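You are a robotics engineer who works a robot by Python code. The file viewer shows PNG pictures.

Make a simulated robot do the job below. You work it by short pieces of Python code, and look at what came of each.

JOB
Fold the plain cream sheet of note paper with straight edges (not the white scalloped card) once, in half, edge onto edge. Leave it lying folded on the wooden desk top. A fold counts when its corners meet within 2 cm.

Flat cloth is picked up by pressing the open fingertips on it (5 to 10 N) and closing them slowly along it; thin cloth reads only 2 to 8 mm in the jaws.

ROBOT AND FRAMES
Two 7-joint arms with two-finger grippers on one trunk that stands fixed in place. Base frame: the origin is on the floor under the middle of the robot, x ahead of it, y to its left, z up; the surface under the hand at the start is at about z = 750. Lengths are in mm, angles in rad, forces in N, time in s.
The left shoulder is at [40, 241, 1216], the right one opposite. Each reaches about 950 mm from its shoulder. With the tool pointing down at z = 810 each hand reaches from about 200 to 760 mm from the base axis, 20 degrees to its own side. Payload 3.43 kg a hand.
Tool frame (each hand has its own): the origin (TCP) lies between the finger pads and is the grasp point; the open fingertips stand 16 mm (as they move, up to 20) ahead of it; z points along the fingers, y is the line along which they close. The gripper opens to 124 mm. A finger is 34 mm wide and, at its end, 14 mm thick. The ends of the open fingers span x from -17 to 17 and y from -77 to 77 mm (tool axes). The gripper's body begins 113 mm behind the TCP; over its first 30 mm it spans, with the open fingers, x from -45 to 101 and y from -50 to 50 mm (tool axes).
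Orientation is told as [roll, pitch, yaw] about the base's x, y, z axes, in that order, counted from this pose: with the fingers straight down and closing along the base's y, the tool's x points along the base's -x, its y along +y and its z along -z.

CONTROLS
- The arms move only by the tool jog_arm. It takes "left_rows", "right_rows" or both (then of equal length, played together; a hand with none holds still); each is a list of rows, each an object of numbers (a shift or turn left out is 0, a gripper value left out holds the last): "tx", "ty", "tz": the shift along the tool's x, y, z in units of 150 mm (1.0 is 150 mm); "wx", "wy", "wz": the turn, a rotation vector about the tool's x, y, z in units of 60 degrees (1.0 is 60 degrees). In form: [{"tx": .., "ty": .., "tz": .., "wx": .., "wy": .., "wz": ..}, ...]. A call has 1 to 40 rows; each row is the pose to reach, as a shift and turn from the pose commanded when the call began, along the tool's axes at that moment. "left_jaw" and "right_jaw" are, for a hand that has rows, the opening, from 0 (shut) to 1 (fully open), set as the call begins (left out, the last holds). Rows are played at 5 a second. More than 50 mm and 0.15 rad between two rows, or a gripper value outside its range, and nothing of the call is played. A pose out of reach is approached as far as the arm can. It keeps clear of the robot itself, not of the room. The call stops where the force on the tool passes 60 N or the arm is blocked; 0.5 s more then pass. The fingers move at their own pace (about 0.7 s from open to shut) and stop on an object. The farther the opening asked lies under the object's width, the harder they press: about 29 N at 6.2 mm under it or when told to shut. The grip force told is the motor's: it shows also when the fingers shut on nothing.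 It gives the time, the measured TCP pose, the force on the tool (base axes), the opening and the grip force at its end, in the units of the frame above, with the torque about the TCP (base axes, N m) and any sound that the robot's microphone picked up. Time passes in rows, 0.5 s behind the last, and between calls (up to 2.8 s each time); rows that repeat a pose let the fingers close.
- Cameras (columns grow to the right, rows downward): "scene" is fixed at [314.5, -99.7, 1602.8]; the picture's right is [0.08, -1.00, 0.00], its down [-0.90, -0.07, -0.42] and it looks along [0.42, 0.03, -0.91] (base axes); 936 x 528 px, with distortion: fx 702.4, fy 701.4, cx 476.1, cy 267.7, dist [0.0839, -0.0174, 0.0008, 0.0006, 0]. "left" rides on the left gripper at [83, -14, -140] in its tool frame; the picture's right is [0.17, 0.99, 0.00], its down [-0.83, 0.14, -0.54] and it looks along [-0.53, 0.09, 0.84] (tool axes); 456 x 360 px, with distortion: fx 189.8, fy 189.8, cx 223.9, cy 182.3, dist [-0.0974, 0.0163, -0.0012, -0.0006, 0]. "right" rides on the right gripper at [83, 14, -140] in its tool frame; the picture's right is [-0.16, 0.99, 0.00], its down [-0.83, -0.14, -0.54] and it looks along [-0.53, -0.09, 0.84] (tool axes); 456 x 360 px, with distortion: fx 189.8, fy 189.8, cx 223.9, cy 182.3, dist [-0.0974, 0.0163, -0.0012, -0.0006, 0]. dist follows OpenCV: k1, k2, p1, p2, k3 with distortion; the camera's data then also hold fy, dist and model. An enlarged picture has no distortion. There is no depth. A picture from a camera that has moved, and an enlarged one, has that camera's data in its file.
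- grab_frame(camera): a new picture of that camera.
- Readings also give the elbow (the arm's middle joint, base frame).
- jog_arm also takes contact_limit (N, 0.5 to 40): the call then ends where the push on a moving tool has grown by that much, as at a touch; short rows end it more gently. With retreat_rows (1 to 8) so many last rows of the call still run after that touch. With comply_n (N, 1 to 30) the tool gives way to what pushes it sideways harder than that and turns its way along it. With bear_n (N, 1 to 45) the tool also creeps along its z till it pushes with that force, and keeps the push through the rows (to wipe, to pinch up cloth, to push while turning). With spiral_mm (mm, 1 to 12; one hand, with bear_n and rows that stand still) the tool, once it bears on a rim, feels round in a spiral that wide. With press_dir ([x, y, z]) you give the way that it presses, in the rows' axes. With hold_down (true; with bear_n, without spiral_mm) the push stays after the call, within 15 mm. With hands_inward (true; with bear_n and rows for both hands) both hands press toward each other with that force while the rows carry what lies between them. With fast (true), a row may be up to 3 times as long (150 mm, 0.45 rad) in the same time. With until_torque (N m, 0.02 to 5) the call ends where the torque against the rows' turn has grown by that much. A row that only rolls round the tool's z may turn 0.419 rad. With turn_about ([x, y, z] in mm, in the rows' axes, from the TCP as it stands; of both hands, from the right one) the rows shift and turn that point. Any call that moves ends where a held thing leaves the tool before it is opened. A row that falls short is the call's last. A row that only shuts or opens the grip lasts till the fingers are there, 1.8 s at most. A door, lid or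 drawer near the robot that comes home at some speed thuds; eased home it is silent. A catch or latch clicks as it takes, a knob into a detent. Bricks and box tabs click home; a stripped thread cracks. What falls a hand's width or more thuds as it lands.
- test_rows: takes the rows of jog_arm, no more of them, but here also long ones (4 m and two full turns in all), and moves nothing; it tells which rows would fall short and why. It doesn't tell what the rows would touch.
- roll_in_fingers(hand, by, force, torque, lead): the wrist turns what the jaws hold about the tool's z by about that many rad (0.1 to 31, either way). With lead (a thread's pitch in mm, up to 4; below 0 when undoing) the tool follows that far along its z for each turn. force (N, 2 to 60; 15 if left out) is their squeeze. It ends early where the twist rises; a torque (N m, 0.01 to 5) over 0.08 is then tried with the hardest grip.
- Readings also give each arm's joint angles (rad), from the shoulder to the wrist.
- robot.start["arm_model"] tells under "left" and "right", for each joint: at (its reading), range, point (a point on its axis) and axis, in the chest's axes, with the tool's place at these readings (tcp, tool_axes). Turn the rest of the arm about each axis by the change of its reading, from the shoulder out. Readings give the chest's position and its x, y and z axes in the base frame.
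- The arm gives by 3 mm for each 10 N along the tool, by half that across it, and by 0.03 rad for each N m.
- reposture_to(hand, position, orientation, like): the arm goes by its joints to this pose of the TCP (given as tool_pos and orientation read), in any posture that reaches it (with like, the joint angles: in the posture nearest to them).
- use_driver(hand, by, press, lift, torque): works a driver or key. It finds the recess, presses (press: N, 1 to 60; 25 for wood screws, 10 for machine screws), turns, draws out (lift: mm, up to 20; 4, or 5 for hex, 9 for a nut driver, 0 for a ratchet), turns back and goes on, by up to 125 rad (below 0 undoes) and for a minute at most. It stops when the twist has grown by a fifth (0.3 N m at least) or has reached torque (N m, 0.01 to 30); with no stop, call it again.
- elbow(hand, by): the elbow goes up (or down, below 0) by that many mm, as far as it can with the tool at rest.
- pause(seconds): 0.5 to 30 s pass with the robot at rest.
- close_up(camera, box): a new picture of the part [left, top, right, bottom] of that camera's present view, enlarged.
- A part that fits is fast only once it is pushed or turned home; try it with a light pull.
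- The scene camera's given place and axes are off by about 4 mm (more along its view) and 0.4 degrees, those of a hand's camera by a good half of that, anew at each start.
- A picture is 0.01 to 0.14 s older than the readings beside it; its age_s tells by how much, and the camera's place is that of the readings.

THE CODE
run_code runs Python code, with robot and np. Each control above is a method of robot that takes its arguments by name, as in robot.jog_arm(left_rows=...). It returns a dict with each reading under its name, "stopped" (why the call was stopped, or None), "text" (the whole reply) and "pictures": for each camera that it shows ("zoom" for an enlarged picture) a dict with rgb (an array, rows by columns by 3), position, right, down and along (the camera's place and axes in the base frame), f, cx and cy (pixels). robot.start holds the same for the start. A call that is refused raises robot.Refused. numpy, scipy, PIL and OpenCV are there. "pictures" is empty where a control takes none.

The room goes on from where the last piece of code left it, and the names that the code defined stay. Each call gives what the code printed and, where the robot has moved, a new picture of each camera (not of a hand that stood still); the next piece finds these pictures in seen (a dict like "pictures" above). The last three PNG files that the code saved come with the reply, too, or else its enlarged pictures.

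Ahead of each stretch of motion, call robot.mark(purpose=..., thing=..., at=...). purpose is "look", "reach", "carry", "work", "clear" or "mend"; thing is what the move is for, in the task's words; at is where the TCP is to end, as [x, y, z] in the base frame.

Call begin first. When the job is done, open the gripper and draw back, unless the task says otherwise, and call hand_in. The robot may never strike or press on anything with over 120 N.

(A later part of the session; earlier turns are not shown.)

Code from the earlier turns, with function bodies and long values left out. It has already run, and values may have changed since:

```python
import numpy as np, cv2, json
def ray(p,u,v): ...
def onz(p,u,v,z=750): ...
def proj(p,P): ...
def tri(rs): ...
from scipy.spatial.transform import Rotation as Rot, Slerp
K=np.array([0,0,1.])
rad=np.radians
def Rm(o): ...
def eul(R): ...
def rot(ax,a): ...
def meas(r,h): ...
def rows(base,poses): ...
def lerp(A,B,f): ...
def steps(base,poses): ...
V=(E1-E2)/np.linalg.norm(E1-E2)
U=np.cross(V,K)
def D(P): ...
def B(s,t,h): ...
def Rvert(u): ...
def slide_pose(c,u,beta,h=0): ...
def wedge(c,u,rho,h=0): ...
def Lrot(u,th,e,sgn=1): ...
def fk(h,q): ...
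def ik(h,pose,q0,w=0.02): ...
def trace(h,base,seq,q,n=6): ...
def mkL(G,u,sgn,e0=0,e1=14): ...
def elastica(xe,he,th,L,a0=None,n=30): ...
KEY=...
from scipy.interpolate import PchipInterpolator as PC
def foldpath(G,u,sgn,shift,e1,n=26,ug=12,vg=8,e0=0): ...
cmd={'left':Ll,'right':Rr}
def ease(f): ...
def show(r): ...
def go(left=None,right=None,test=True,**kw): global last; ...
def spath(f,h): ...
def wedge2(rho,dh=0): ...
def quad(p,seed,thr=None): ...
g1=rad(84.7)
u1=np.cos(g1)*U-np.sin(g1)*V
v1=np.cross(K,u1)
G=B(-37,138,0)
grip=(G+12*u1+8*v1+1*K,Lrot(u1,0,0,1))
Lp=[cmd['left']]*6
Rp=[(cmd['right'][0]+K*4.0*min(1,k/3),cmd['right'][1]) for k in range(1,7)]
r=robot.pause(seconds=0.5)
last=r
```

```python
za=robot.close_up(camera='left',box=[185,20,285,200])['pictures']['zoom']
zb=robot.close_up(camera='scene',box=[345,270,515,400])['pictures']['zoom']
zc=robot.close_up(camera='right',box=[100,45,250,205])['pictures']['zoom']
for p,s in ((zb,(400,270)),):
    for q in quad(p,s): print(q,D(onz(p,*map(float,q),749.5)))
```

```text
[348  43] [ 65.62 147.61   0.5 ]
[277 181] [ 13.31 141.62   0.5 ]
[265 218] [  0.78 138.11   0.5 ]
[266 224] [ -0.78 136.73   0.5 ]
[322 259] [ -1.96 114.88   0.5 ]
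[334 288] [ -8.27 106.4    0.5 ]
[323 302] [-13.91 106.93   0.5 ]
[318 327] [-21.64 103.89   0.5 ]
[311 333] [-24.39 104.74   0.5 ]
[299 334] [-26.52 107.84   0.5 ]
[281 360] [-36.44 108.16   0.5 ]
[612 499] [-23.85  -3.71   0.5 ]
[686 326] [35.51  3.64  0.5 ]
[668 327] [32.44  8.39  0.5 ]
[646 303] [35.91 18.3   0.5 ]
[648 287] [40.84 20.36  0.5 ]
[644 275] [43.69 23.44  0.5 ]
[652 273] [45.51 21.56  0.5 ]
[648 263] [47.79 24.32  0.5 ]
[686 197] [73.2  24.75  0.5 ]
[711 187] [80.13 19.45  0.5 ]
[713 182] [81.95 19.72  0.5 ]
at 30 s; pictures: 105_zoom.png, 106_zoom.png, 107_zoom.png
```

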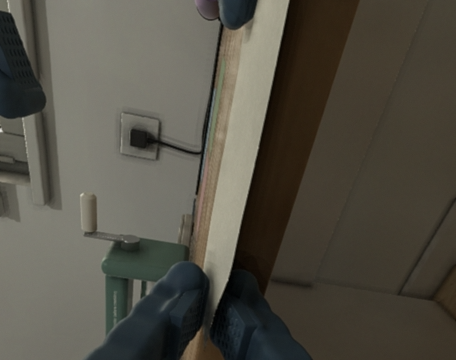

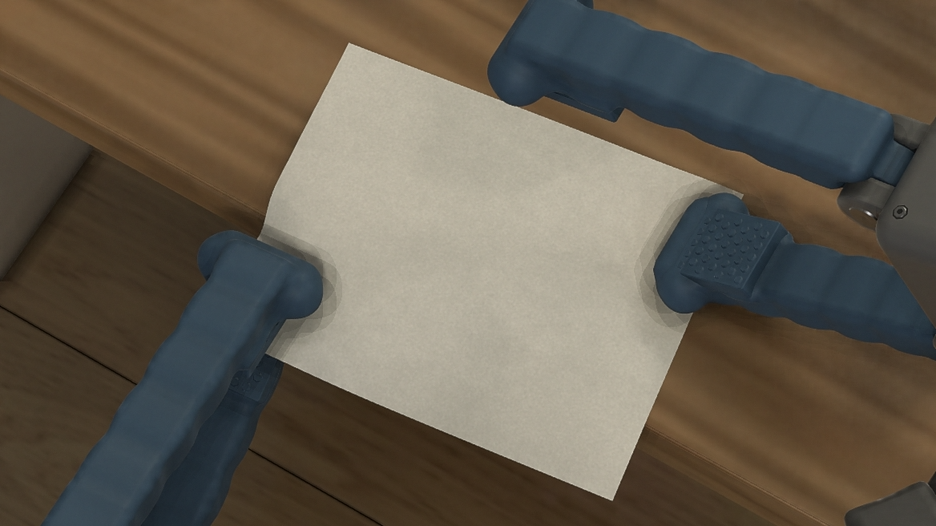

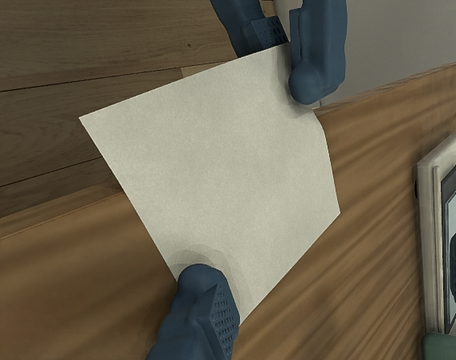

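```python
cmd['left']=meas(last,'left'); cmd['right']=meas(last,'right')
Gc=cmd['left'][0]-12*u1-8*v1; Gc[2]=750.5
fK=PC(np.arange(len(KEY)),KEY)
def clamp_pose(G,u,th,x,h,e=0,ug=12,vg=8):
    v=np.cross(K,u); R=Lrot(u,rad(th),rad(e),1)
    c=G+u*(x-(29-ug)*np.cos(rad(th)))+K*(h+(29-ug)*np.sin(rad(th)))+v*(vg+12.5)
    return (c-12.5*R[:,2],R)
Lp=[cmd['left']]+[clamp_pose(Gc,u1,*fK(k)) for k in (0.15,0.4,0.7,1.0,1.27,1.53,1.78,1.93,2.0)]
Rp=[(cmd['right'][0]-K*3.0*min(1,k/2),cmd['right'][1]) for k in range(1,len(Lp)+1)]
robot.mark(purpose='work',thing='fold the cream sheet',at=Lp[-1][0].tolist())
r=go(left=Lp,right=Rp)
za=robot.close_up(camera='left',box=[130,20,330,220])['pictures']['zoom']
zb=robot.close_up(camera='scene',box=[335,260,515,400])['pictures']['zoom']
zc=robot.close_up(camera='right',box=[100,35,300,215])['pictures']['zoom']
```

```text
left max step (np.float64(6.6488077969408135), 0.11474599293321378)
right max step (np.float64(1.5), 0.0)
t 32.5 stopped None
left D [-28.22 114.81  42.2 ] eul [-90.41 -44.81  70.76] F [-0.8, 0.7, -0.5] T [0.0, 0.0, -0.03] gap 1.1 grip 28.5 err [ 0.41  0.46 -0.32] 0.007 q [-0.068, -0.007, -0.328, 1.55, -0.209, 0.105, 0.915]
right D [54.3  34.35 63.6 ] eul [ 62.34  -0.06 -24.81] F [-0.7, 0.3, 5.4] T [-0.11, 0.11, -0.04] gap 97.2 grip 0.1 err [ 0.  -0.2  2.6] 0.001 q [0.4, 0.244, -0.251, 1.408, 1.606, -1.314, 0.859]
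at 33 s; pictures: scene, left, 110_zoom.png, 111_zoom.png, 112_zoom.png
```

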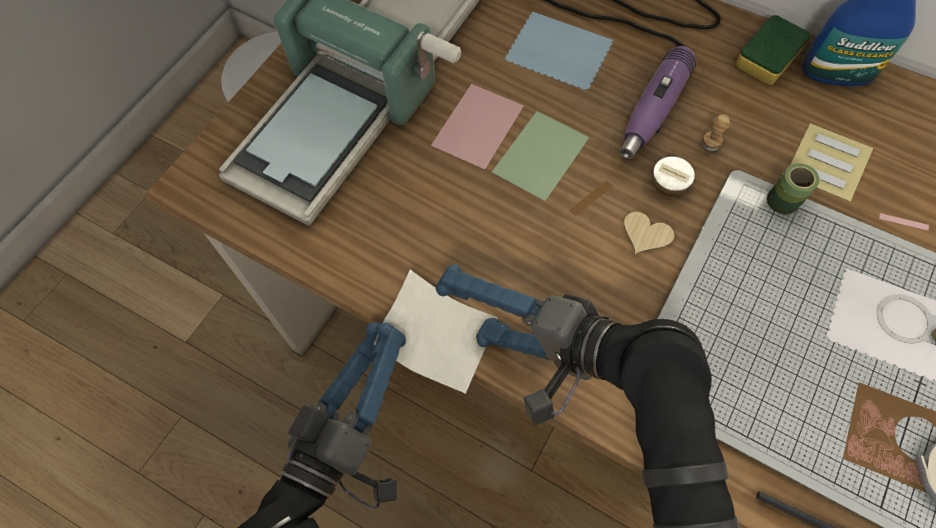

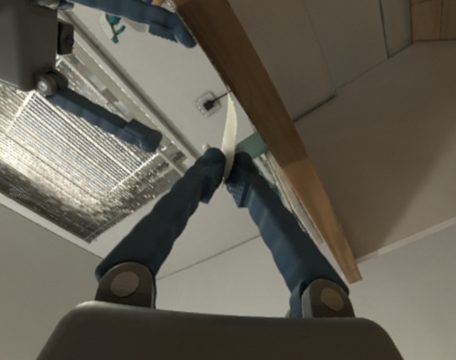

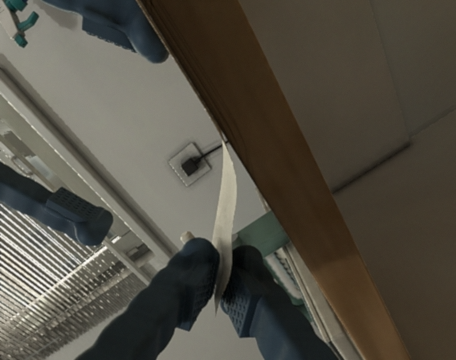

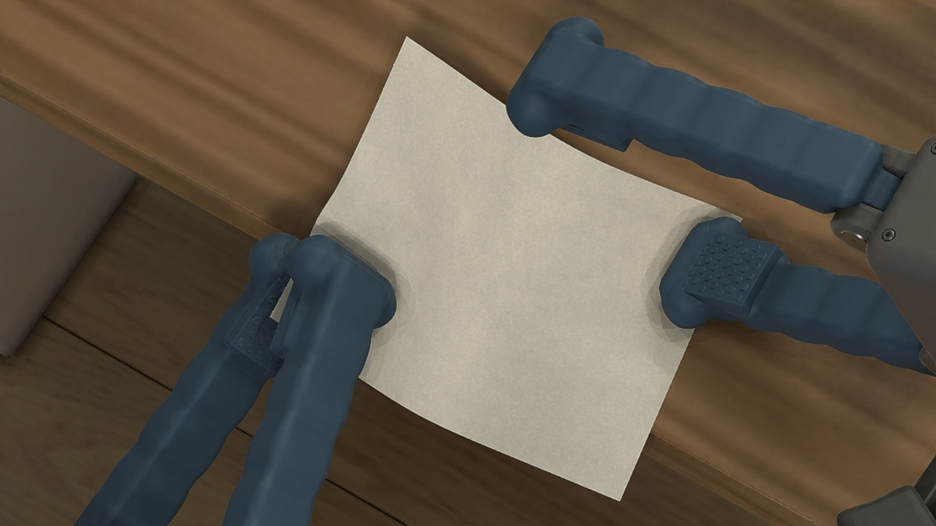

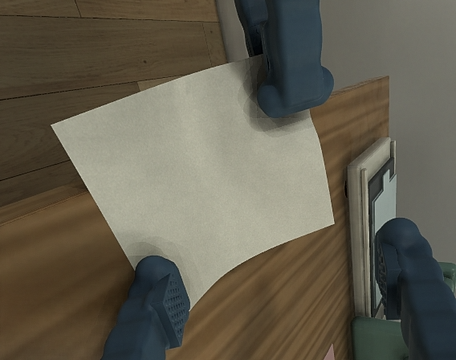

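```python
def scn(p):
    p=dict(p); p['position']=np.array(p['position'])-3.5*U+2.5*V; return p
zb=scn(zb)
FL,e=tri([ray(zb,406,37),ray(zc,333,225)]);print('FL',D(FL),e)
NR,e=tri([ray(zb,621,500),ray(zc,51,124)]);print('NR',D(NR),e)
FR=onz(zb,741,217,749.5);print('FR',D(FR), 'NR flat',D(onz(zb,621,500,749)))
pL,RL=meas(last,'left')
print('FL in tool',RL.T@(FL-pL))
def onplane(p,u,v,P,n):
    o,d=ray(p,u,v); return o+d*((P-o)@n)/(d@n)
for q in [(317,218),(335,190),(360,378),(400,405)]: print('scene',q,RL.T@(onplane(zb,*q,pL,RL[:,1])-pL))
for q in [(263,55),(220,66),(310,112),(316,135)]: print('right',q,RL.T@(onplane(zc,*q,pL,RL[:,1])-pL))
o,d=ray(za,216,317); o=RL.T@(o-pL); d=RL.T@d
for x in (-8,-10,-12,-14): print('left ray',o+d*(x-o[0])/d[0])
zd=scn(robot.close_up(camera='scene',box=[355,310,425,375])['pictures']['zoom'])
zf=robot.close_up(camera='right',box=[180,35,260,110])['pictures']['zoom']
zg=robot.close_up(camera='left',box=[195,130,265,205])['pictures']['zoom']
```

```text
FL [ 62.78 131.23  54.92] [np.float64(1.0105263943276157), np.float64(1.0105263943276714)]
NR [-28.33  -2.21   7.77] [np.float64(0.2843615500266685), np.float64(0.28436155002681074)]
FR [79.67 12.25  0.5 ] NR flat [-26.85  -1.21   0.  ]
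FL in tool [-14.08  -3.28  92.22]
scene (317, 218) [-10.08   0.    23.36]
scene (335, 190) [-9.07  0.   34.66]
scene (360, 378) [ 32.31   0.   -12.17]
scene (400, 405) [ 50.95   0.   -11.99]
right (263, 55) [ 10.58  -0.   -11.56]
right (220, 66) [ 33.76  -0.   -11.98]
right (310, 112) [-10.36  -0.    20.7 ]
right (316, 135) [-12.07  -0.    33.79]
left ray [ -8.     2.76 -13.26]
left ray [-10.     3.09 -10.53]
left ray [-12.     3.42  -7.8 ]
left ray [-14.     3.75  -5.07]
at 36 s; pictures: 114_zoom.png, 115_zoom.png, 116_zoom.png
```

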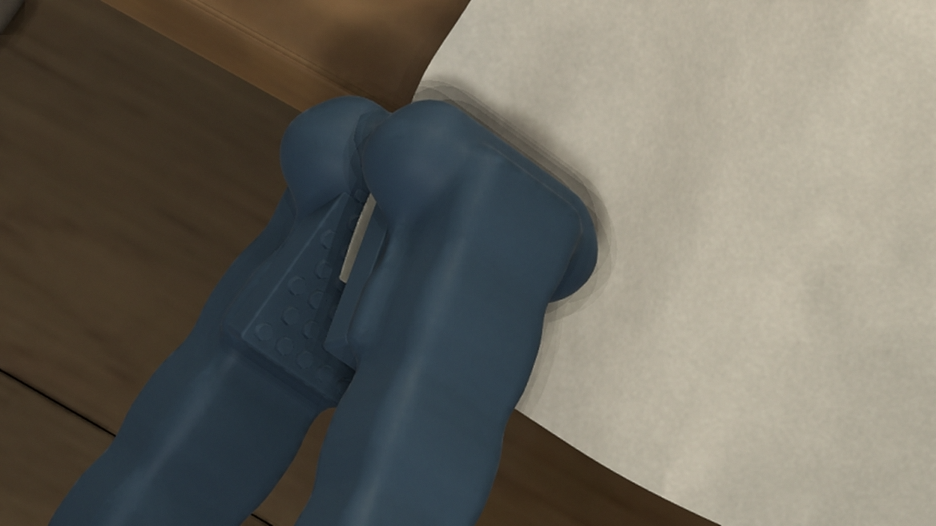

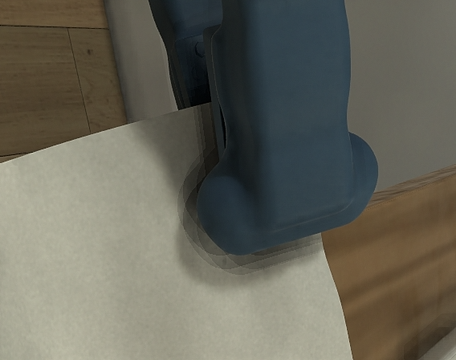

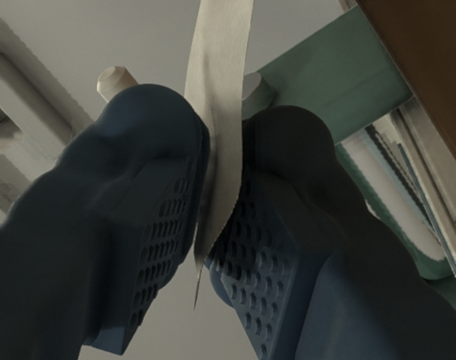

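```python
g2=rad(82.8); u2=np.cos(g2)*U-np.sin(g2)*V; v2=np.cross(K,u2)
NR0=B(-27.3,-1.3,1.5); G2=NR0-139.3*u2
SH=50*U+8*V; dl=rad(1.5)
def clamp2(G,u,th,x,h,e=0):
    v=np.cross(K,u); Rp_=Lrot(u,rad(th),rad(e),1); R=Rp_@rot([0,1,0],dl)
    c=G+u*(x-(29-10.1)*np.cos(rad(th)))+K*(h+(29-10.1)*np.sin(rad(th)))+v*23.7
    return (c-12.5*R[:,2],R)
P45=clamp2(G2,u2,*fK(2.0)); dp=cmd['left'][0]-P45[0]; dr=Rot.from_matrix(cmd['left'][1]@P45[1].T).as_rotvec()
print(dp,np.degrees(dr), 'paper v in tool', P45[1].T@v2)
def fpose(k):
    w=ease(np.clip((k-2)/4.3,0,1)); e=18*ease(np.clip((k-6)/3,0,1)); b=1-ease(np.clip((k-2)/2.5,0,1))
    p,R=clamp2(G2+SH*w,u2,*fK(k),e); return (p+dp*b,Rot.from_rotvec(dr*b).as_matrix()@R),w
N=24; ks=[2+5*(0.5*ease(i/N)+0.5*i/N) for i in range(1,N+1)]
Lp=[fpose(k)[0] for k in ks]; Rp=[(cmd['right'][0]+SH*fpose(k)[1],cmd['right'][1]) for k in ks]
rest=[fpose(k)[0] for k in (7.4,7.8,8.2,8.6,9)]
print(robot.test_rows(left_rows=rows(cmd['left'],Lp+rest),right_rows=rows(cmd['right'],Rp+[Rp[-1]]*5))['text'])
robot.mark(purpose='work',thing='fold the cream sheet',at=rest[-1][0].tolist())
r=go(left=Lp,right=Rp)
za=robot.close_up(camera='left',box=[130,20,330,220])['pictures']['zoom']
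zb=scn(robot.close_up(camera='scene',box=[380,230,560,380])['pictures']['zoom'])
zc=robot.close_up(camera='right',box=[100,35,300,215])['pictures']['zoom']
```

```text
[ 2.03 -0.81 -1.57] [-0.34 -1.   -0.84] paper v in tool [-0.03  0.    1.  ]
every row is in reach
left max step (np.float64(7.41235250590133), 0.1134819000731151)
right max step (np.float64(4.54824179686468), 0.0)
t 45.0 stopped None
left D [30.09 27.58 40.7 ] eul [  85.03  -15.01 -105.08] F [-0.1, -0.6, 1.3] T [-0.02, 0.0, -0.02] gap 1.1 grip 28.8 err [-0.91  1.41 -1.79] 0.005 q [0.127, -0.028, -0.684, 1.412, -1.274, -0.457, 0.279]
right D [103.69  40.6   64.6 ] eul [ 62.51  -0.11 -24.87] F [-1.8, 0.1, 5.9] T [0.0, 0.09, -0.03] gap 97.2 grip 0.1 err [-1.3  -1.52  3.6 ] 0.002 q [0.539, 0.22, -0.239, 1.175, 1.662, -1.33, 0.749]
at 45 s; pictures: scene, right, left, 120_zoom.png, 121_zoom.png, 122_zoom.png
```

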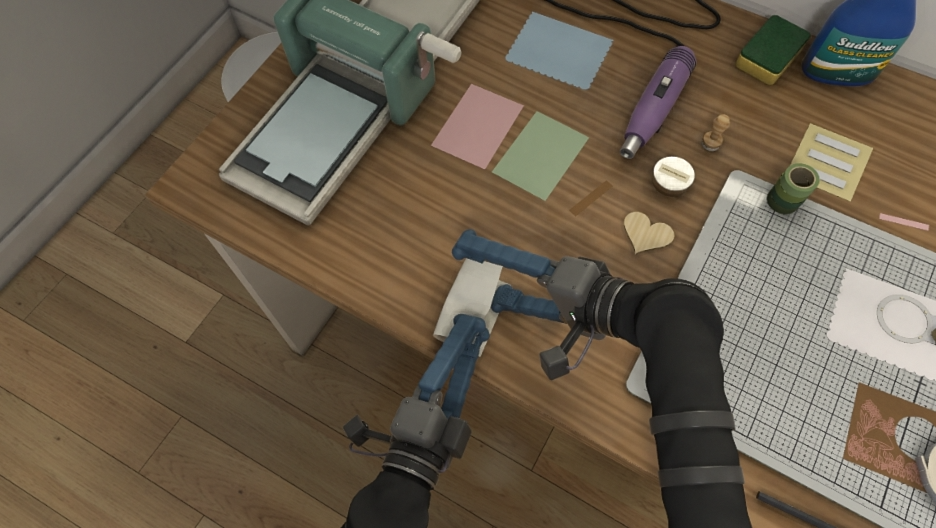

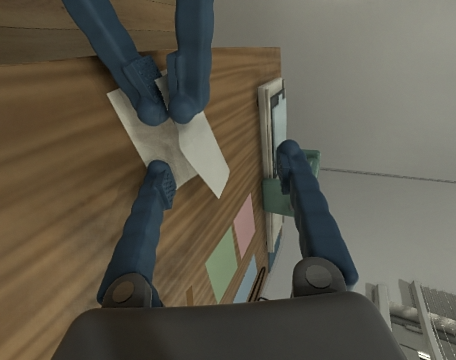

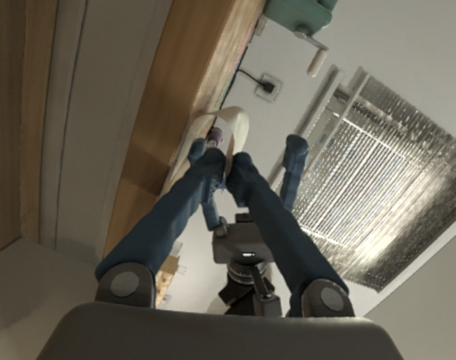

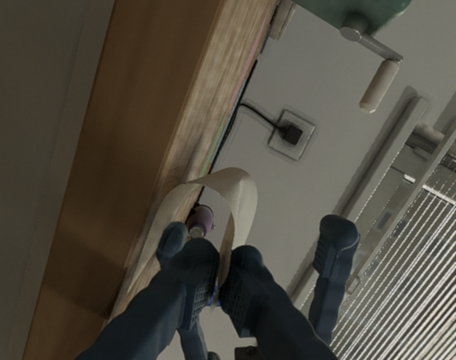

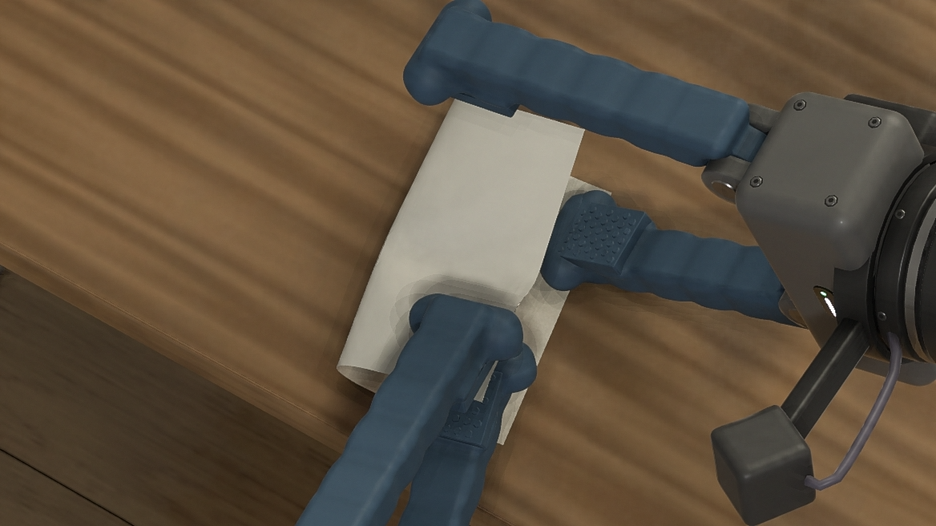

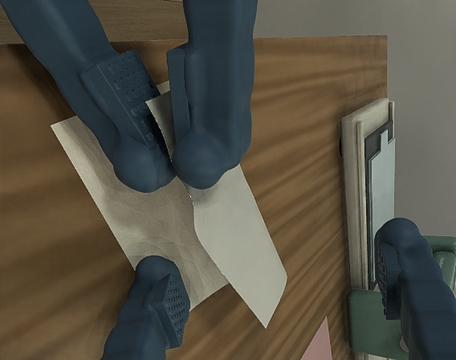

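```python
NR=onz(zc,50,125,749.5);print('NR right',D(NR),'scene',D(onz(zb,502,444,749.5)),'FR',D(onz(zb,611,193,749.5)), 'edge pt',D(onz(zc,136,268,749.5)))
print('planned NR',D(NR0+SH))
FL,e=tri([ray(zb,586,125),ray(zc,266,328)]);print('FL',D(FL),e)
GL,e=tri([ray(zb,487,400),ray(zc,146,101)]);print('GL',D(GL),e)
pL,RL=meas(last,'left');print('FL tool',RL.T@(FL-pL),'GL tool',RL.T@(GL-pL))
zd=scn(robot.close_up(camera='scene',box=[455,285,525,360])['pictures']['zoom'])
zf=robot.close_up(camera='right',box=[140,65,225,175])['pictures']['zoom']
zg=robot.close_up(camera='left',box=[175,95,270,200])['pictures']['zoom']
```

```text
NR right [22.1   8.61  0.5 ] scene [22.19  6.84  0.5 ] FR [128.7   19.55   0.5 ] edge pt [86.83 17.75  0.5 ]
planned NR [22.7  6.7  1.5]
FL [122.79  30.64  58.83] [np.float64(1.1845475431577699), np.float64(1.184547543157774)]
GL [20.27 11.88 47.91] [np.float64(0.3000431805363609), np.float64(0.30004318053638296)]
FL tool [-17.2   22.07  90.26] GL tool [-15.17   2.31 -12.63]
at 48 s; pictures: 124_zoom.png, 125_zoom.png, 126_zoom.png
```

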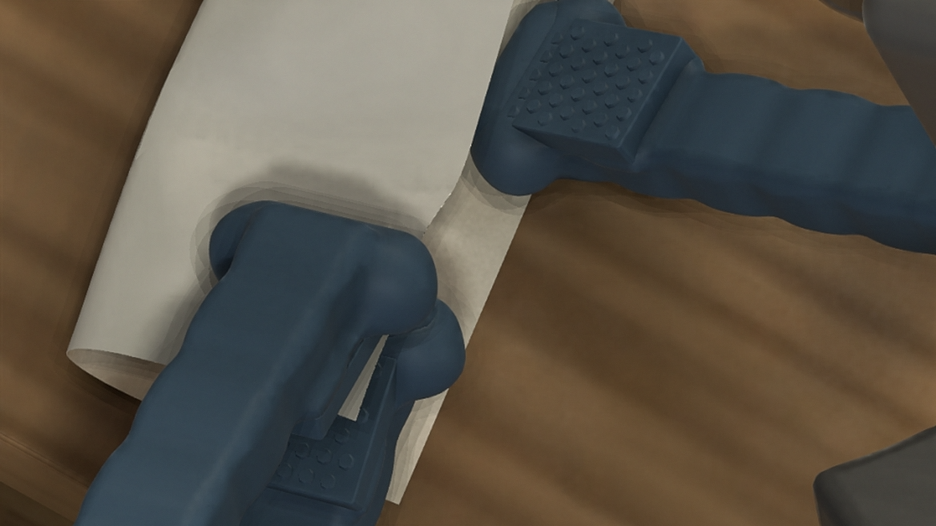

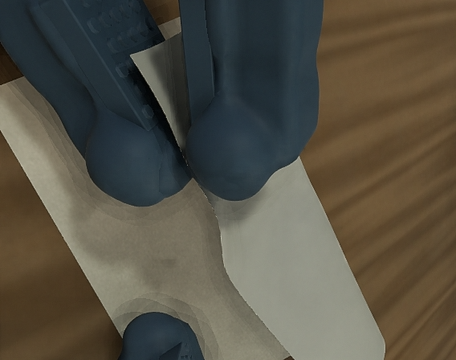

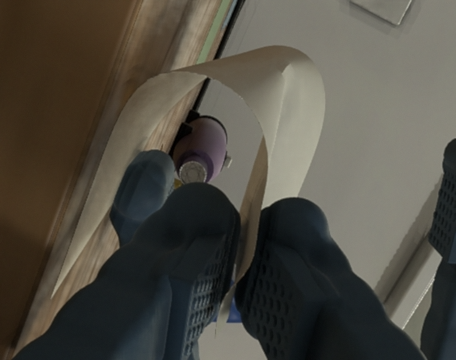

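```python
GL,e=tri([ray(zd,357,421),ray(zf,130,53),ray(zg,216,335)]);print('GL',D(GL),e,RL.T@(GL-pL))
GL2,e=tri([ray(zf,130,53),ray(zg,216,335)]);print('GL',D(GL2),e,RL.T@(GL2-pL))
print('NR',D(onz(zd,400,504,749.5)),D(tri([ray(zd,400,504),ray(zg,51,300)])[0]))
# bias of the scene camera at the left fingertip
for y,n in ((8,'upper'),(-8,'lower')):
    P=pL+RL@np.array([-10,y,11.5]); print(n,proj(zd,P),proj(zf,P),proj(zg,P))
print(proj(zg,pL+RL@np.array([10,8,11.5])),proj(zg,pL+RL@np.array([10,-8,11.5])))
```

```text
GL [20.58 15.14 41.03] [np.float64(1.5493551928811005), np.float64(0.6268984444479789), np.float64(1.1758443520231427)] [-10.34  -3.42 -11.26]
GL [20.38 16.4  40.76] [np.float64(0.14910694206817632), np.float64(0.14910694206809624)] [ -9.04  -3.35 -11.24]
NR [22.3   5.98  0.5 ] [22.54  6.4   0.62]
upper [380.95 270.64] [220.58 165.71] [257.14 295.67]
lower [400.24 315.73] [153.86 171.42] [200.16 287.63]
[271.23 231.83] [210.7  222.72]
at 48 s; pictures: none, as the robot has not moved
```

```python
G3=G2+SH+0.3*V-0.4*U
KF=np.array([[165,102,35,18*ease(1/3)],[172,105.5,29.5,10],[178,108,24,16],[180,108.7,20,18]])
ff=PC(np.arange(4),KF)
Lp=[clamp2(G3,u2,*ff(k)) for k in np.linspace(0,3,8)[1:]]+[clamp2(G3,u2,180,108.7,h,18) for h in (18,16.5,15,13.5,12,10.5)]
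r=go(left=Lp,contact_limit=5)
print(D(Lp[-4][0]))
za=robot.close_up(camera='left',box=[160,80,290,220])['pictures']['zoom']
zb=scn(robot.close_up(camera='scene',box=[410,245,540,370])['pictures']['zoom'])
zc=robot.close_up(camera='right',box=[90,55,240,215])['pictures']['zoom']
```

```text
left max step (np.float64(3.291276051428197), 0.06983102861874128)
t 54.4 stopped stopped in row 13 (left hand): the force on the tool changed by as much as was asked; the commanded pose now lies on the row's line, as far along as the tool got
left D [32.89 20.39 21.  ] eul [  72.19    0.23 -106.4 ] F [0.7, 0.0, 1.4] T [-0.03, -0.03, 0.02] gap 1.1 grip 29.0 err [0. 0. 0.] 0.0 q [0.211, 0.021, -0.794, 1.475, -0.59, -0.705, -0.386]
right D [103.82  40.55  65.  ] eul [ 62.4   -0.17 -24.92] F [0.1, 0.3, 0.6] T [0.02, -0.01, -0.01] gap 97.6 grip 0.0 err [-1.2  -1.62  4.  ] 0.002 q [0.539, 0.22, -0.241, 1.178, 1.658, -1.332, 0.752]
[32.6  19.76 20.36]
at 55 s; pictures: scene, left, 129_zoom.png, 130_zoom.png, 131_zoom.png
```

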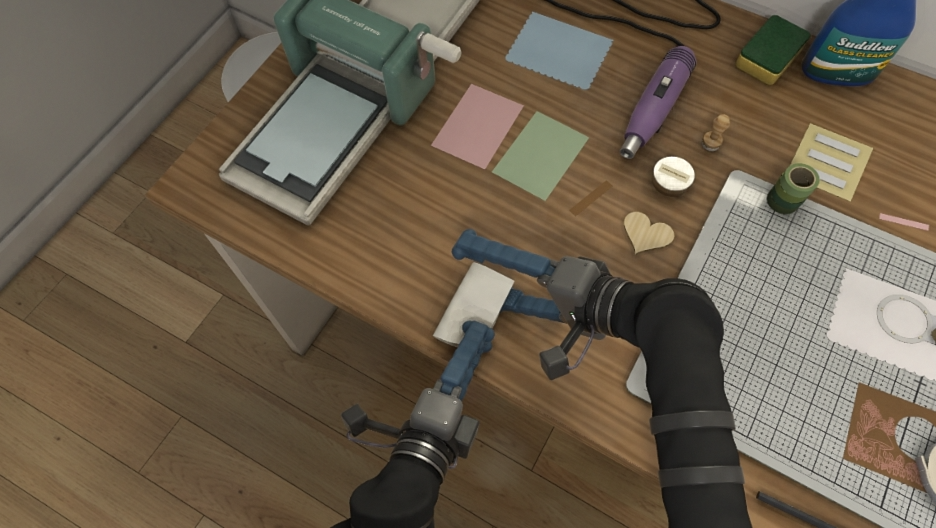

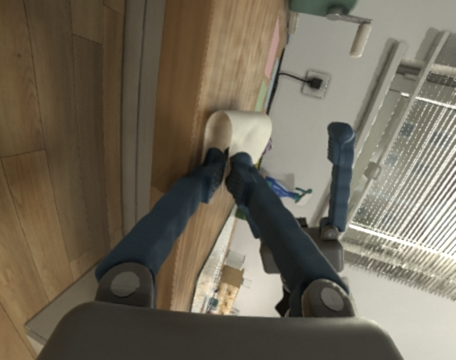

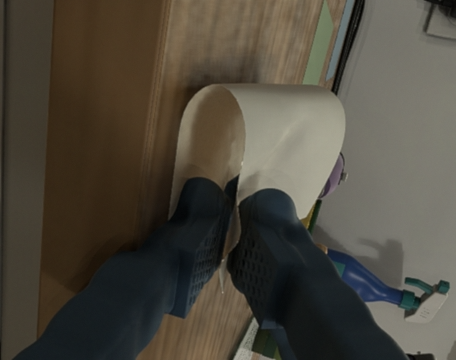

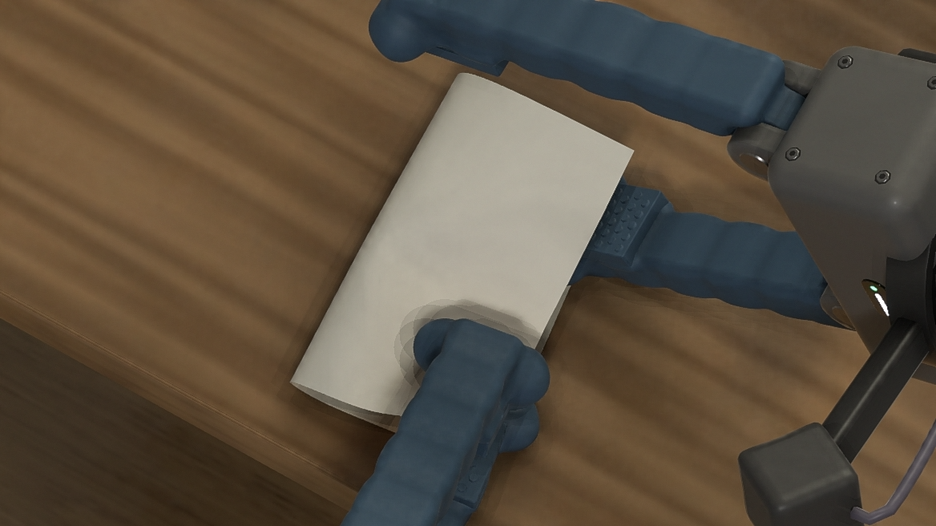

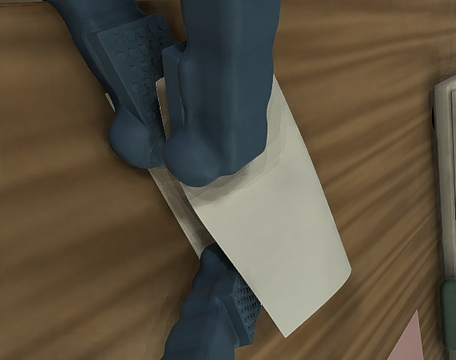

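```python
G4=G2+SH
def Sx(P): q=np.array(P)-G4; return np.array([q@u2,q@v2,P[2]-749])
def Sb(a,b,h): P=G4+a*u2+b*v2; P[2]=749+h; return P
FL,e=tri([ray(zb,634,150),ray(zc,286,337)]);print('FL',Sx(FL),e)
GL,e=tri([ray(za,222,293),ray(zc,156,80)]);print('GL',Sx(GL),e)
print('NR',Sx(onz(zc,105,94,749.5)), Sx(onz(zc,200,258,749.5)), Sx(onz(zb,570,287,749.5)))
# near rim of the loop, on the plane of the sheet's near side
for q in [(240,175),(245,140),(237,102),(215,84),(192,100),(178,135),(172,190)]: print(Sx(onplane(za,*q,G4,v2)))
for q in [(464,73),(500,86),(560,115)]: print('far rim',Sx(onplane(zb,*q,G4+108*v2,v2)))
for q in [(351,270),(345,283),(320,308)]: print('far rim r',Sx(onplane(zc,*q,G4+108*v2,v2)))
Lp=[(cmd['left'][0]-K*d,cmd['left'][1]) for d in (1.5,3,3.5,3.5,3.5)]
robot.mark(purpose='work',thing='hold both layers of the cream sheet',at=Lp[-1][0].tolist())
r=go(left=Lp)
```

```text
FL [146.05  96.89  39.66] [np.float64(0.7728301835488381), np.float64(0.7728301835488699)]
GL [134.62  -0.8   24.45] [np.float64(0.20584819233125534), np.float64(0.2058481923312514)]
NR [137.29  -0.08   0.5 ] [137.76  65.68   0.5 ] [140.42  63.69   0.5 ]
[93.88 -0.   22.69]
[83.72  0.   22.16]
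[74.35  0.   18.02]
[71.19  0.   11.18]
[76.71  0.    5.35]
[87.21  0.    2.51]
[104.29  -0.     2.71]
far rim [ 86.76 108.    25.57]
far rim [ 98.82 108.    25.83]
far rim [118.95 108.    20.96]
far rim r [ 85.67 108.    36.42]
far rim r [ 96.26 108.    38.36]
far rim r [116.15 108.    34.81]
left max step (np.float64(1.5), 0.0)
t 55.9 stopped None
left D [32.94 20.3  20.9 ] eul [  72.36    0.34 -106.23] F [-1.2, 1.5, 7.1] T [-0.05, 0.01, 0.02] gap 1.1 grip 28.9 err [ 0.  -0.1  3.4] 0.005 q [0.211, 0.019, -0.794, 1.471, -0.6, -0.7, -0.38]
right D [103.6   40.56  65.  ] eul [ 62.4   -0.17 -24.92] F [0.1, 0.2, 1.4] T [0.01, -0.02, 0.01] gap 97.6 grip 0.1 err [-1.4  -1.52  4.  ] 0.002 q [0.539, 0.22, -0.241, 1.178, 1.658, -1.33, 0.75]
at 56 s; pictures: scene
```

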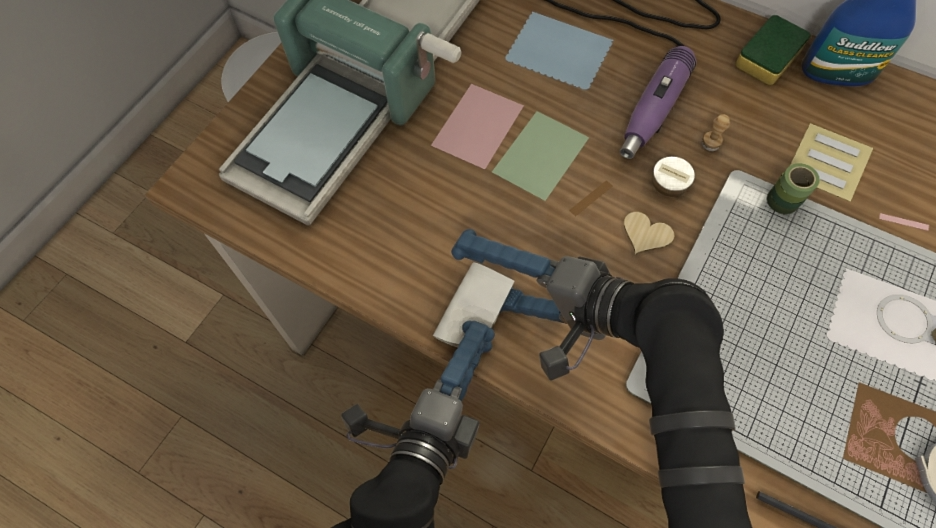

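```python
from scipy.interpolate import CubicSpline
cmd['right']=meas(last,'right'); p0,Ra=cmd['right']
Rp=[(p0+u2*a+K*h,Ra) for a,h in [(0.5,3),(5,5),(14,6),(26,7),(38,9),(48,13)]]
def crease(a,b,h,lean=15):
    # a,b: place of the lower (right) fingertip on the sheet; h: its height over the desk
    R=rot(v2,rad(lean))@Rvert(u2); return (Sb(a,b,h+1+7.5)-R@np.array([0,-7.5,10.5]),R)
hv=crease(96,52,42)
robot.mark(purpose='reach',thing='loop of the cream sheet, to crease it',at=hv[0].tolist())
chk=Rp+[hv,crease(88,52,0),crease(72,52,0),crease(72,92,0),crease(72,16,0)]
print(robot.test_rows(right_rows=rows(cmd['right'],chk))['text'])
r=go(right=Rp)
A=cmd['right']; N=12; Rp=[]
for k in range(1,N+1):
    f=ease(k/N); p,R=lerp(A,hv,f); Rp.append((p+K*10*np.sin(np.pi*min(1,k/N)),R))
r=go(right=Rp,right_jaw=0.0)
za=robot.close_up(camera='left',box=[160,80,320,220])['pictures']['zoom']
zb=scn(robot.close_up(camera='scene',box=[410,245,540,370])['pictures']['zoom'])
zc=robot.close_up(camera='right',box=[130,40,330,215])['pictures']['zoom']
```

```text
every row is in reach
right max step (np.float64(12.165525060596442), 0.0)
t 57.8 stopped None
left D [33.03 20.35 20.9 ] eul [  72.36    0.34 -106.23] F [-1.1, 1.0, 6.8] T [0.01, -0.02, -0.06] gap 1.1 grip 29.0 err [ 0.1 -0.1  3.4] 0.005 q [0.211, 0.019, -0.794, 1.471, -0.6, -0.7, -0.38]
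right D [109.58  -7.08  76.3 ] eul [ 62.4   -0.06 -24.92] F [-0.3, -1.1, -0.1] T [0.01, -0.01, 0.01] gap 98.0 grip 0.1 err [-0.03  0.   -1.7 ] 0.002 q [0.501, 0.309, -0.213, 1.258, 1.74, -1.389, 0.787]
right max step (np.float64(10.079974204012464), 0.10350674990998453)
t 60.7 stopped None
left D [33.07 20.26 20.9 ] eul [  72.36    0.34 -106.23] F [-0.4, 1.6, 7.4] T [-0.03, -0.06, -0.02] gap 1.1 grip 29.2 err [ 0.1 -0.2  3.4] 0.005 q [0.209, 0.019, -0.794, 1.471, -0.602, -0.7, -0.379]
right D [66.52 60.45 61.5 ] eul [ 14.84  -0.06 -17.7 ] F [0.0, -0.5, -0.1] T [0.0, 0.0, -0.02] gap 0.0 grip 26.9 err [-1.7   0.56 -1.08] 0.003 q [0.909, 0.14, -0.74, 1.094, 1.422, -1.89, 1.497]
at 61 s; pictures: scene, right, 141_zoom.png, 142_zoom.png, 143_zoom.png
```

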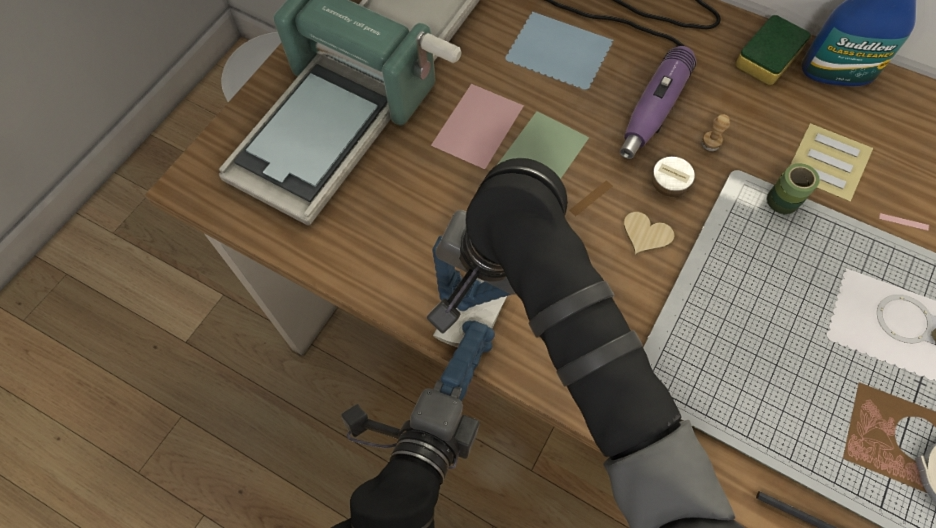

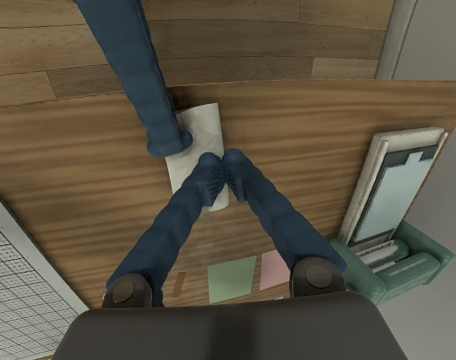

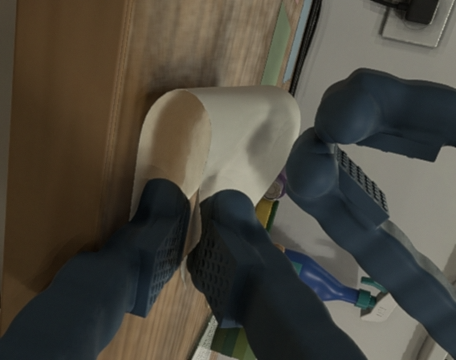

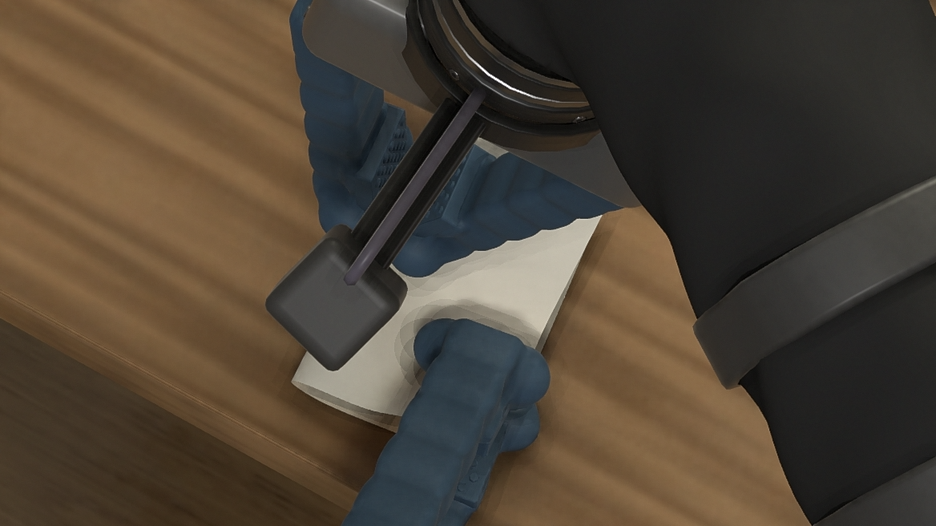

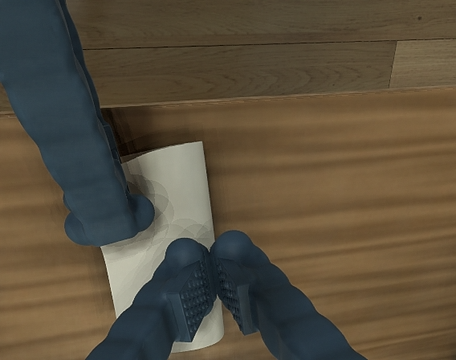

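```python
Rp=[crease(a,52,h) for a,h in [(96,38),(96,32),(95.5,26),(95,21),(94,16),(93,12),(92,9),(91.5,7.5)]]
robot.mark(purpose='work',thing='crease the cream sheet',at=crease(72,52,0)[0].tolist())
r=go(right=Rp,contact_limit=10)
za=robot.close_up(camera='left',box=[160,80,320,220])['pictures']['zoom']
zb=scn(robot.close_up(camera='scene',box=[410,245,540,370])['pictures']['zoom'])
zc=robot.close_up(camera='right',box=[110,50,310,240])['pictures']['zoom']
```

```text
right max step (np.float64(6.02079728939615), 7.270745566421965e-17)
t 63.2 stopped None
left D [33.29 20.25 20.9 ] eul [  72.36    0.29 -106.23] F [0.5, 0.0, 6.1] T [-0.01, -0.05, -0.01] gap 1.1 grip 29.2 err [ 0.3 -0.3  3.4] 0.004 q [0.211, 0.019, -0.794, 1.471, -0.6, -0.7, -0.38]
right D [67.32 63.7  27.1 ] eul [ 14.84  -0.06 -17.7 ] F [-0.4, -0.6, 0.1] T [-0.01, -0.05, 0.01] gap 0.0 grip 27.4 err [-0.98 -1.13 -0.98] 0.003 q [0.885, 0.119, -0.749, 1.018, 1.354, -1.789, 1.41]
at 63 s; pictures: scene, right, 147_zoom.png, 148_zoom.png, 149_zoom.png
```

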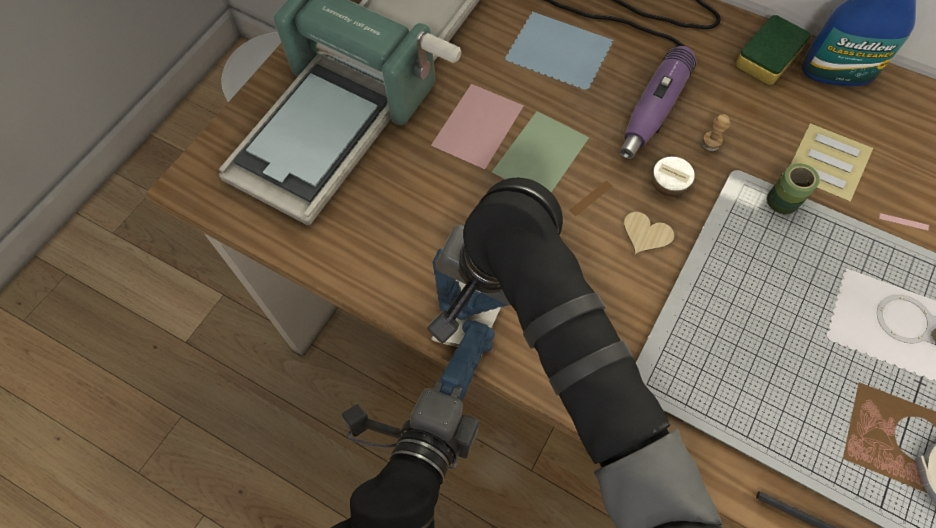

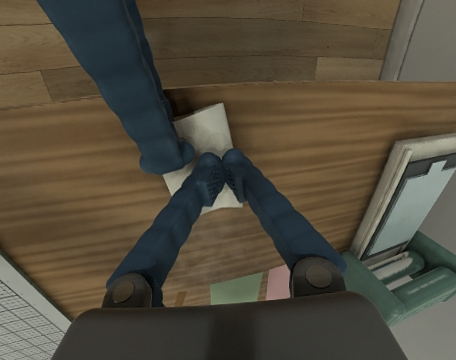

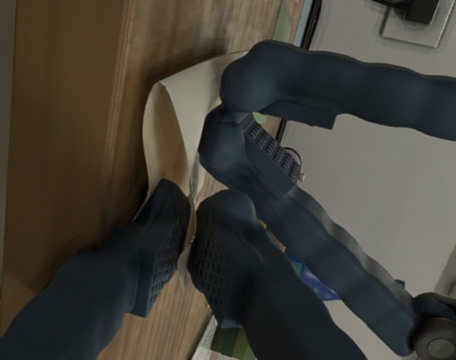

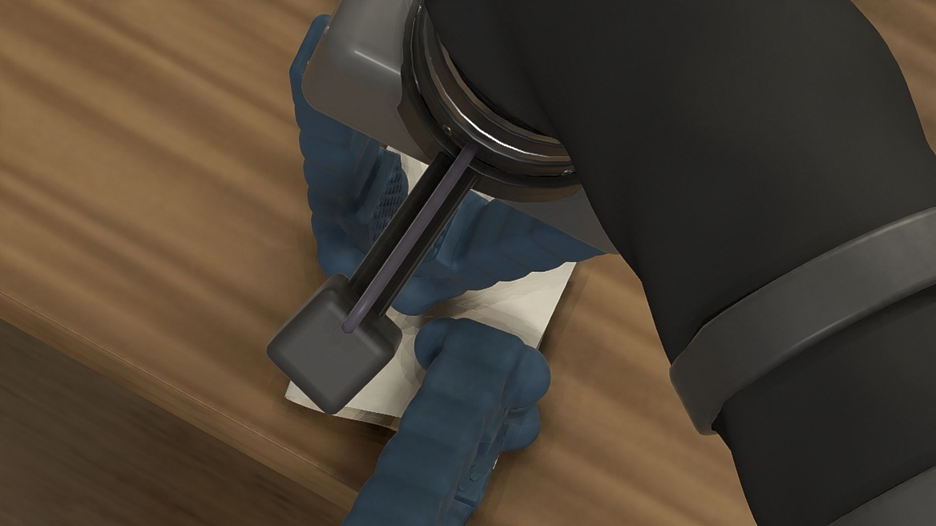

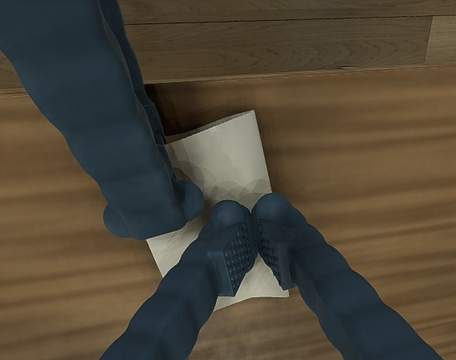

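```python
P,e=tri([ray(za,158,83),ray(zb,286,397),ray(zc,254,110)]);print('fold near',Sx(P),e)
P,e=tri([ray(za,247,51),ray(zc,288,297)]);print('fold far',Sx(P),e)
for h in (752,756,760):
    print(h,[Sx(onz(zc,*q,h)) for q in [(254,110),(271,190),(288,297),(218,309),(147,240),(165,280)]],[Sx(onz(zb,*q,h)) for q in [(577,262),(540,340)]])
zf=robot.close_up(camera='right',box=[150,130,260,230])['pictures']['zoom']
zg=robot.close_up(camera='left',box=[190,85,280,175])['pictures']['zoom']
```

```text
fold near [72.55 -3.47  4.82] [np.float64(1.2620713931528595), np.float64(1.9276458001820793), np.float64(0.7162562029082424)]
fold far [ 69.46 107.41   8.61] [np.float64(0.19087142810698673), np.float64(0.19087142810695926)]
752 [array([71.4 , -3.29,  3.  ]), array([68.97, 37.33,  3.  ]), array([ 68.23, 112.26,   3.  ]), array([113.52, 104.78,   3.  ]), array([138.2 ,  46.77,   3.  ]), array([137.05,  73.49,   3.  ])] [array([139.67,  71.29,   3.  ]), array([138.6,  43.1,   3. ])]
756 [array([72.34, -3.97,  7.  ]), array([69.97, 35.65,  7.  ]), array([ 69.25, 108.74,   7.  ]), array([113.42, 101.44,   7.  ]), array([137.49,  44.86,   7.  ]), array([136.38,  70.92,   7.  ])] [array([140.14,  69.75,   7.  ]), array([139.07,  41.69,   7.  ])]
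760 [array([73.28, -4.65, 11.  ]), array([70.97, 33.97, 11.  ]), array([ 70.27, 105.22,  11.  ]), array([113.33,  98.1 ,  11.  ]), array([136.79,  42.95,  11.  ]), array([135.7 ,  68.35,  11.  ])] [array([140.61,  68.21,  11.  ]), array([139.54,  40.28,  11.  ])]
at 64 s; pictures: 151_zoom.png, 152_zoom.png
```

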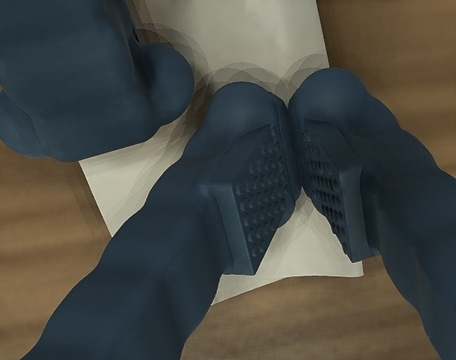

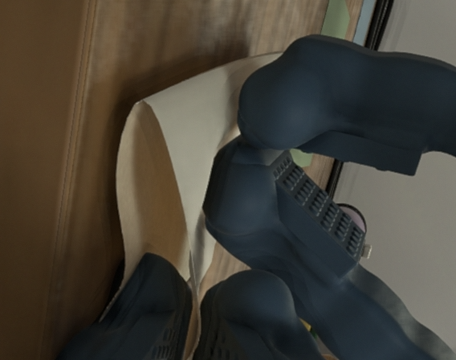

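```python
Rp=[crease(a,52,h) for a,h in [(88,7),(83,6),(78,5),(74.5,3.5),(73.5,2),(73.5,0.5),(73.5,-1),(73.5,-2.5),(73.5,-4)]]
r=go(right=Rp,contact_limit=12)
print(Sx(meas(r,'right')[0]+meas(r,'right')[1]@np.array([0,-7.5,10.5])))
za=robot.close_up(camera='left',box=[160,80,320,220])['pictures']['zoom']
zc=robot.close_up(camera='right',box=[110,50,310,240])['pictures']['zoom']
```

```text
right max step (np.float64(5.099019513592799), 0.0)
t 65.7 stopped None
left D [33.75 20.46 19.7 ] eul [  72.36    0.29 -106.23] F [1.3, 1.2, 4.3] T [-0.04, 0.04, 0.0] gap 1.1 grip 29.5 err [ 0.8 -0.3  2.2] 0.004 q [0.211, 0.019, -0.792, 1.47, -0.6, -0.698, -0.38]
right D [65.13 83.31 19.1 ] eul [ 14.95  -0.06 -17.7 ] F [-1.5, 0.5, 8.0] T [0.0, 0.04, -0.02] gap 0.0 grip 27.0 err [-0.18  0.43  2.52] 0.002 q [0.908, 0.066, -0.759, 0.927, 1.318, -1.733, 1.372]
[73.15 51.72  7.02]
at 66 s; pictures: scene, right, 155_zoom.png, 156_zoom.png
```

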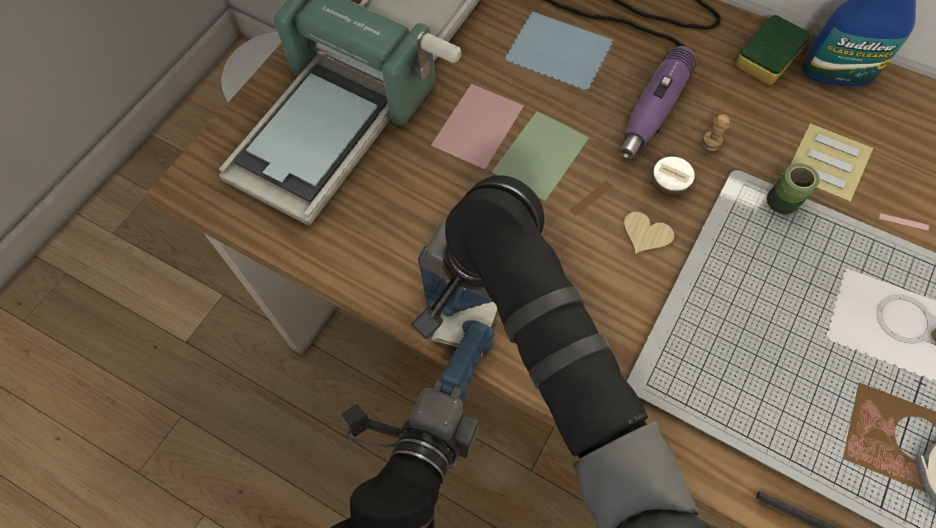

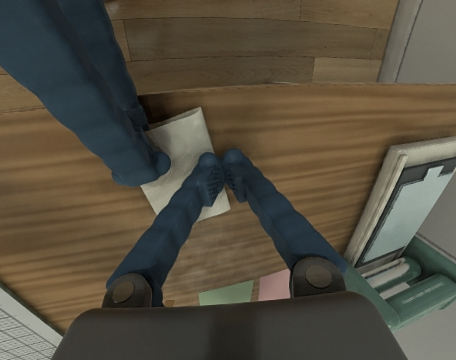

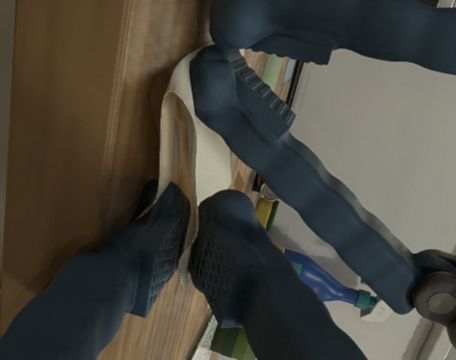

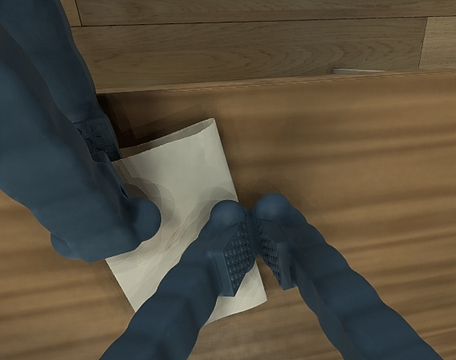

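```python
zg=robot.close_up(camera='left',box=[180,95,270,195])['pictures']['zoom']
zb=scn(robot.close_up(camera='scene',box=[420,290,510,370])['pictures']['zoom'])
zf=robot.close_up(camera='right',box=[110,90,230,200])['pictures']['zoom']
```

```text
at 66 s; pictures: 158_zoom.png, 159_zoom.png, 160_zoom.png
```

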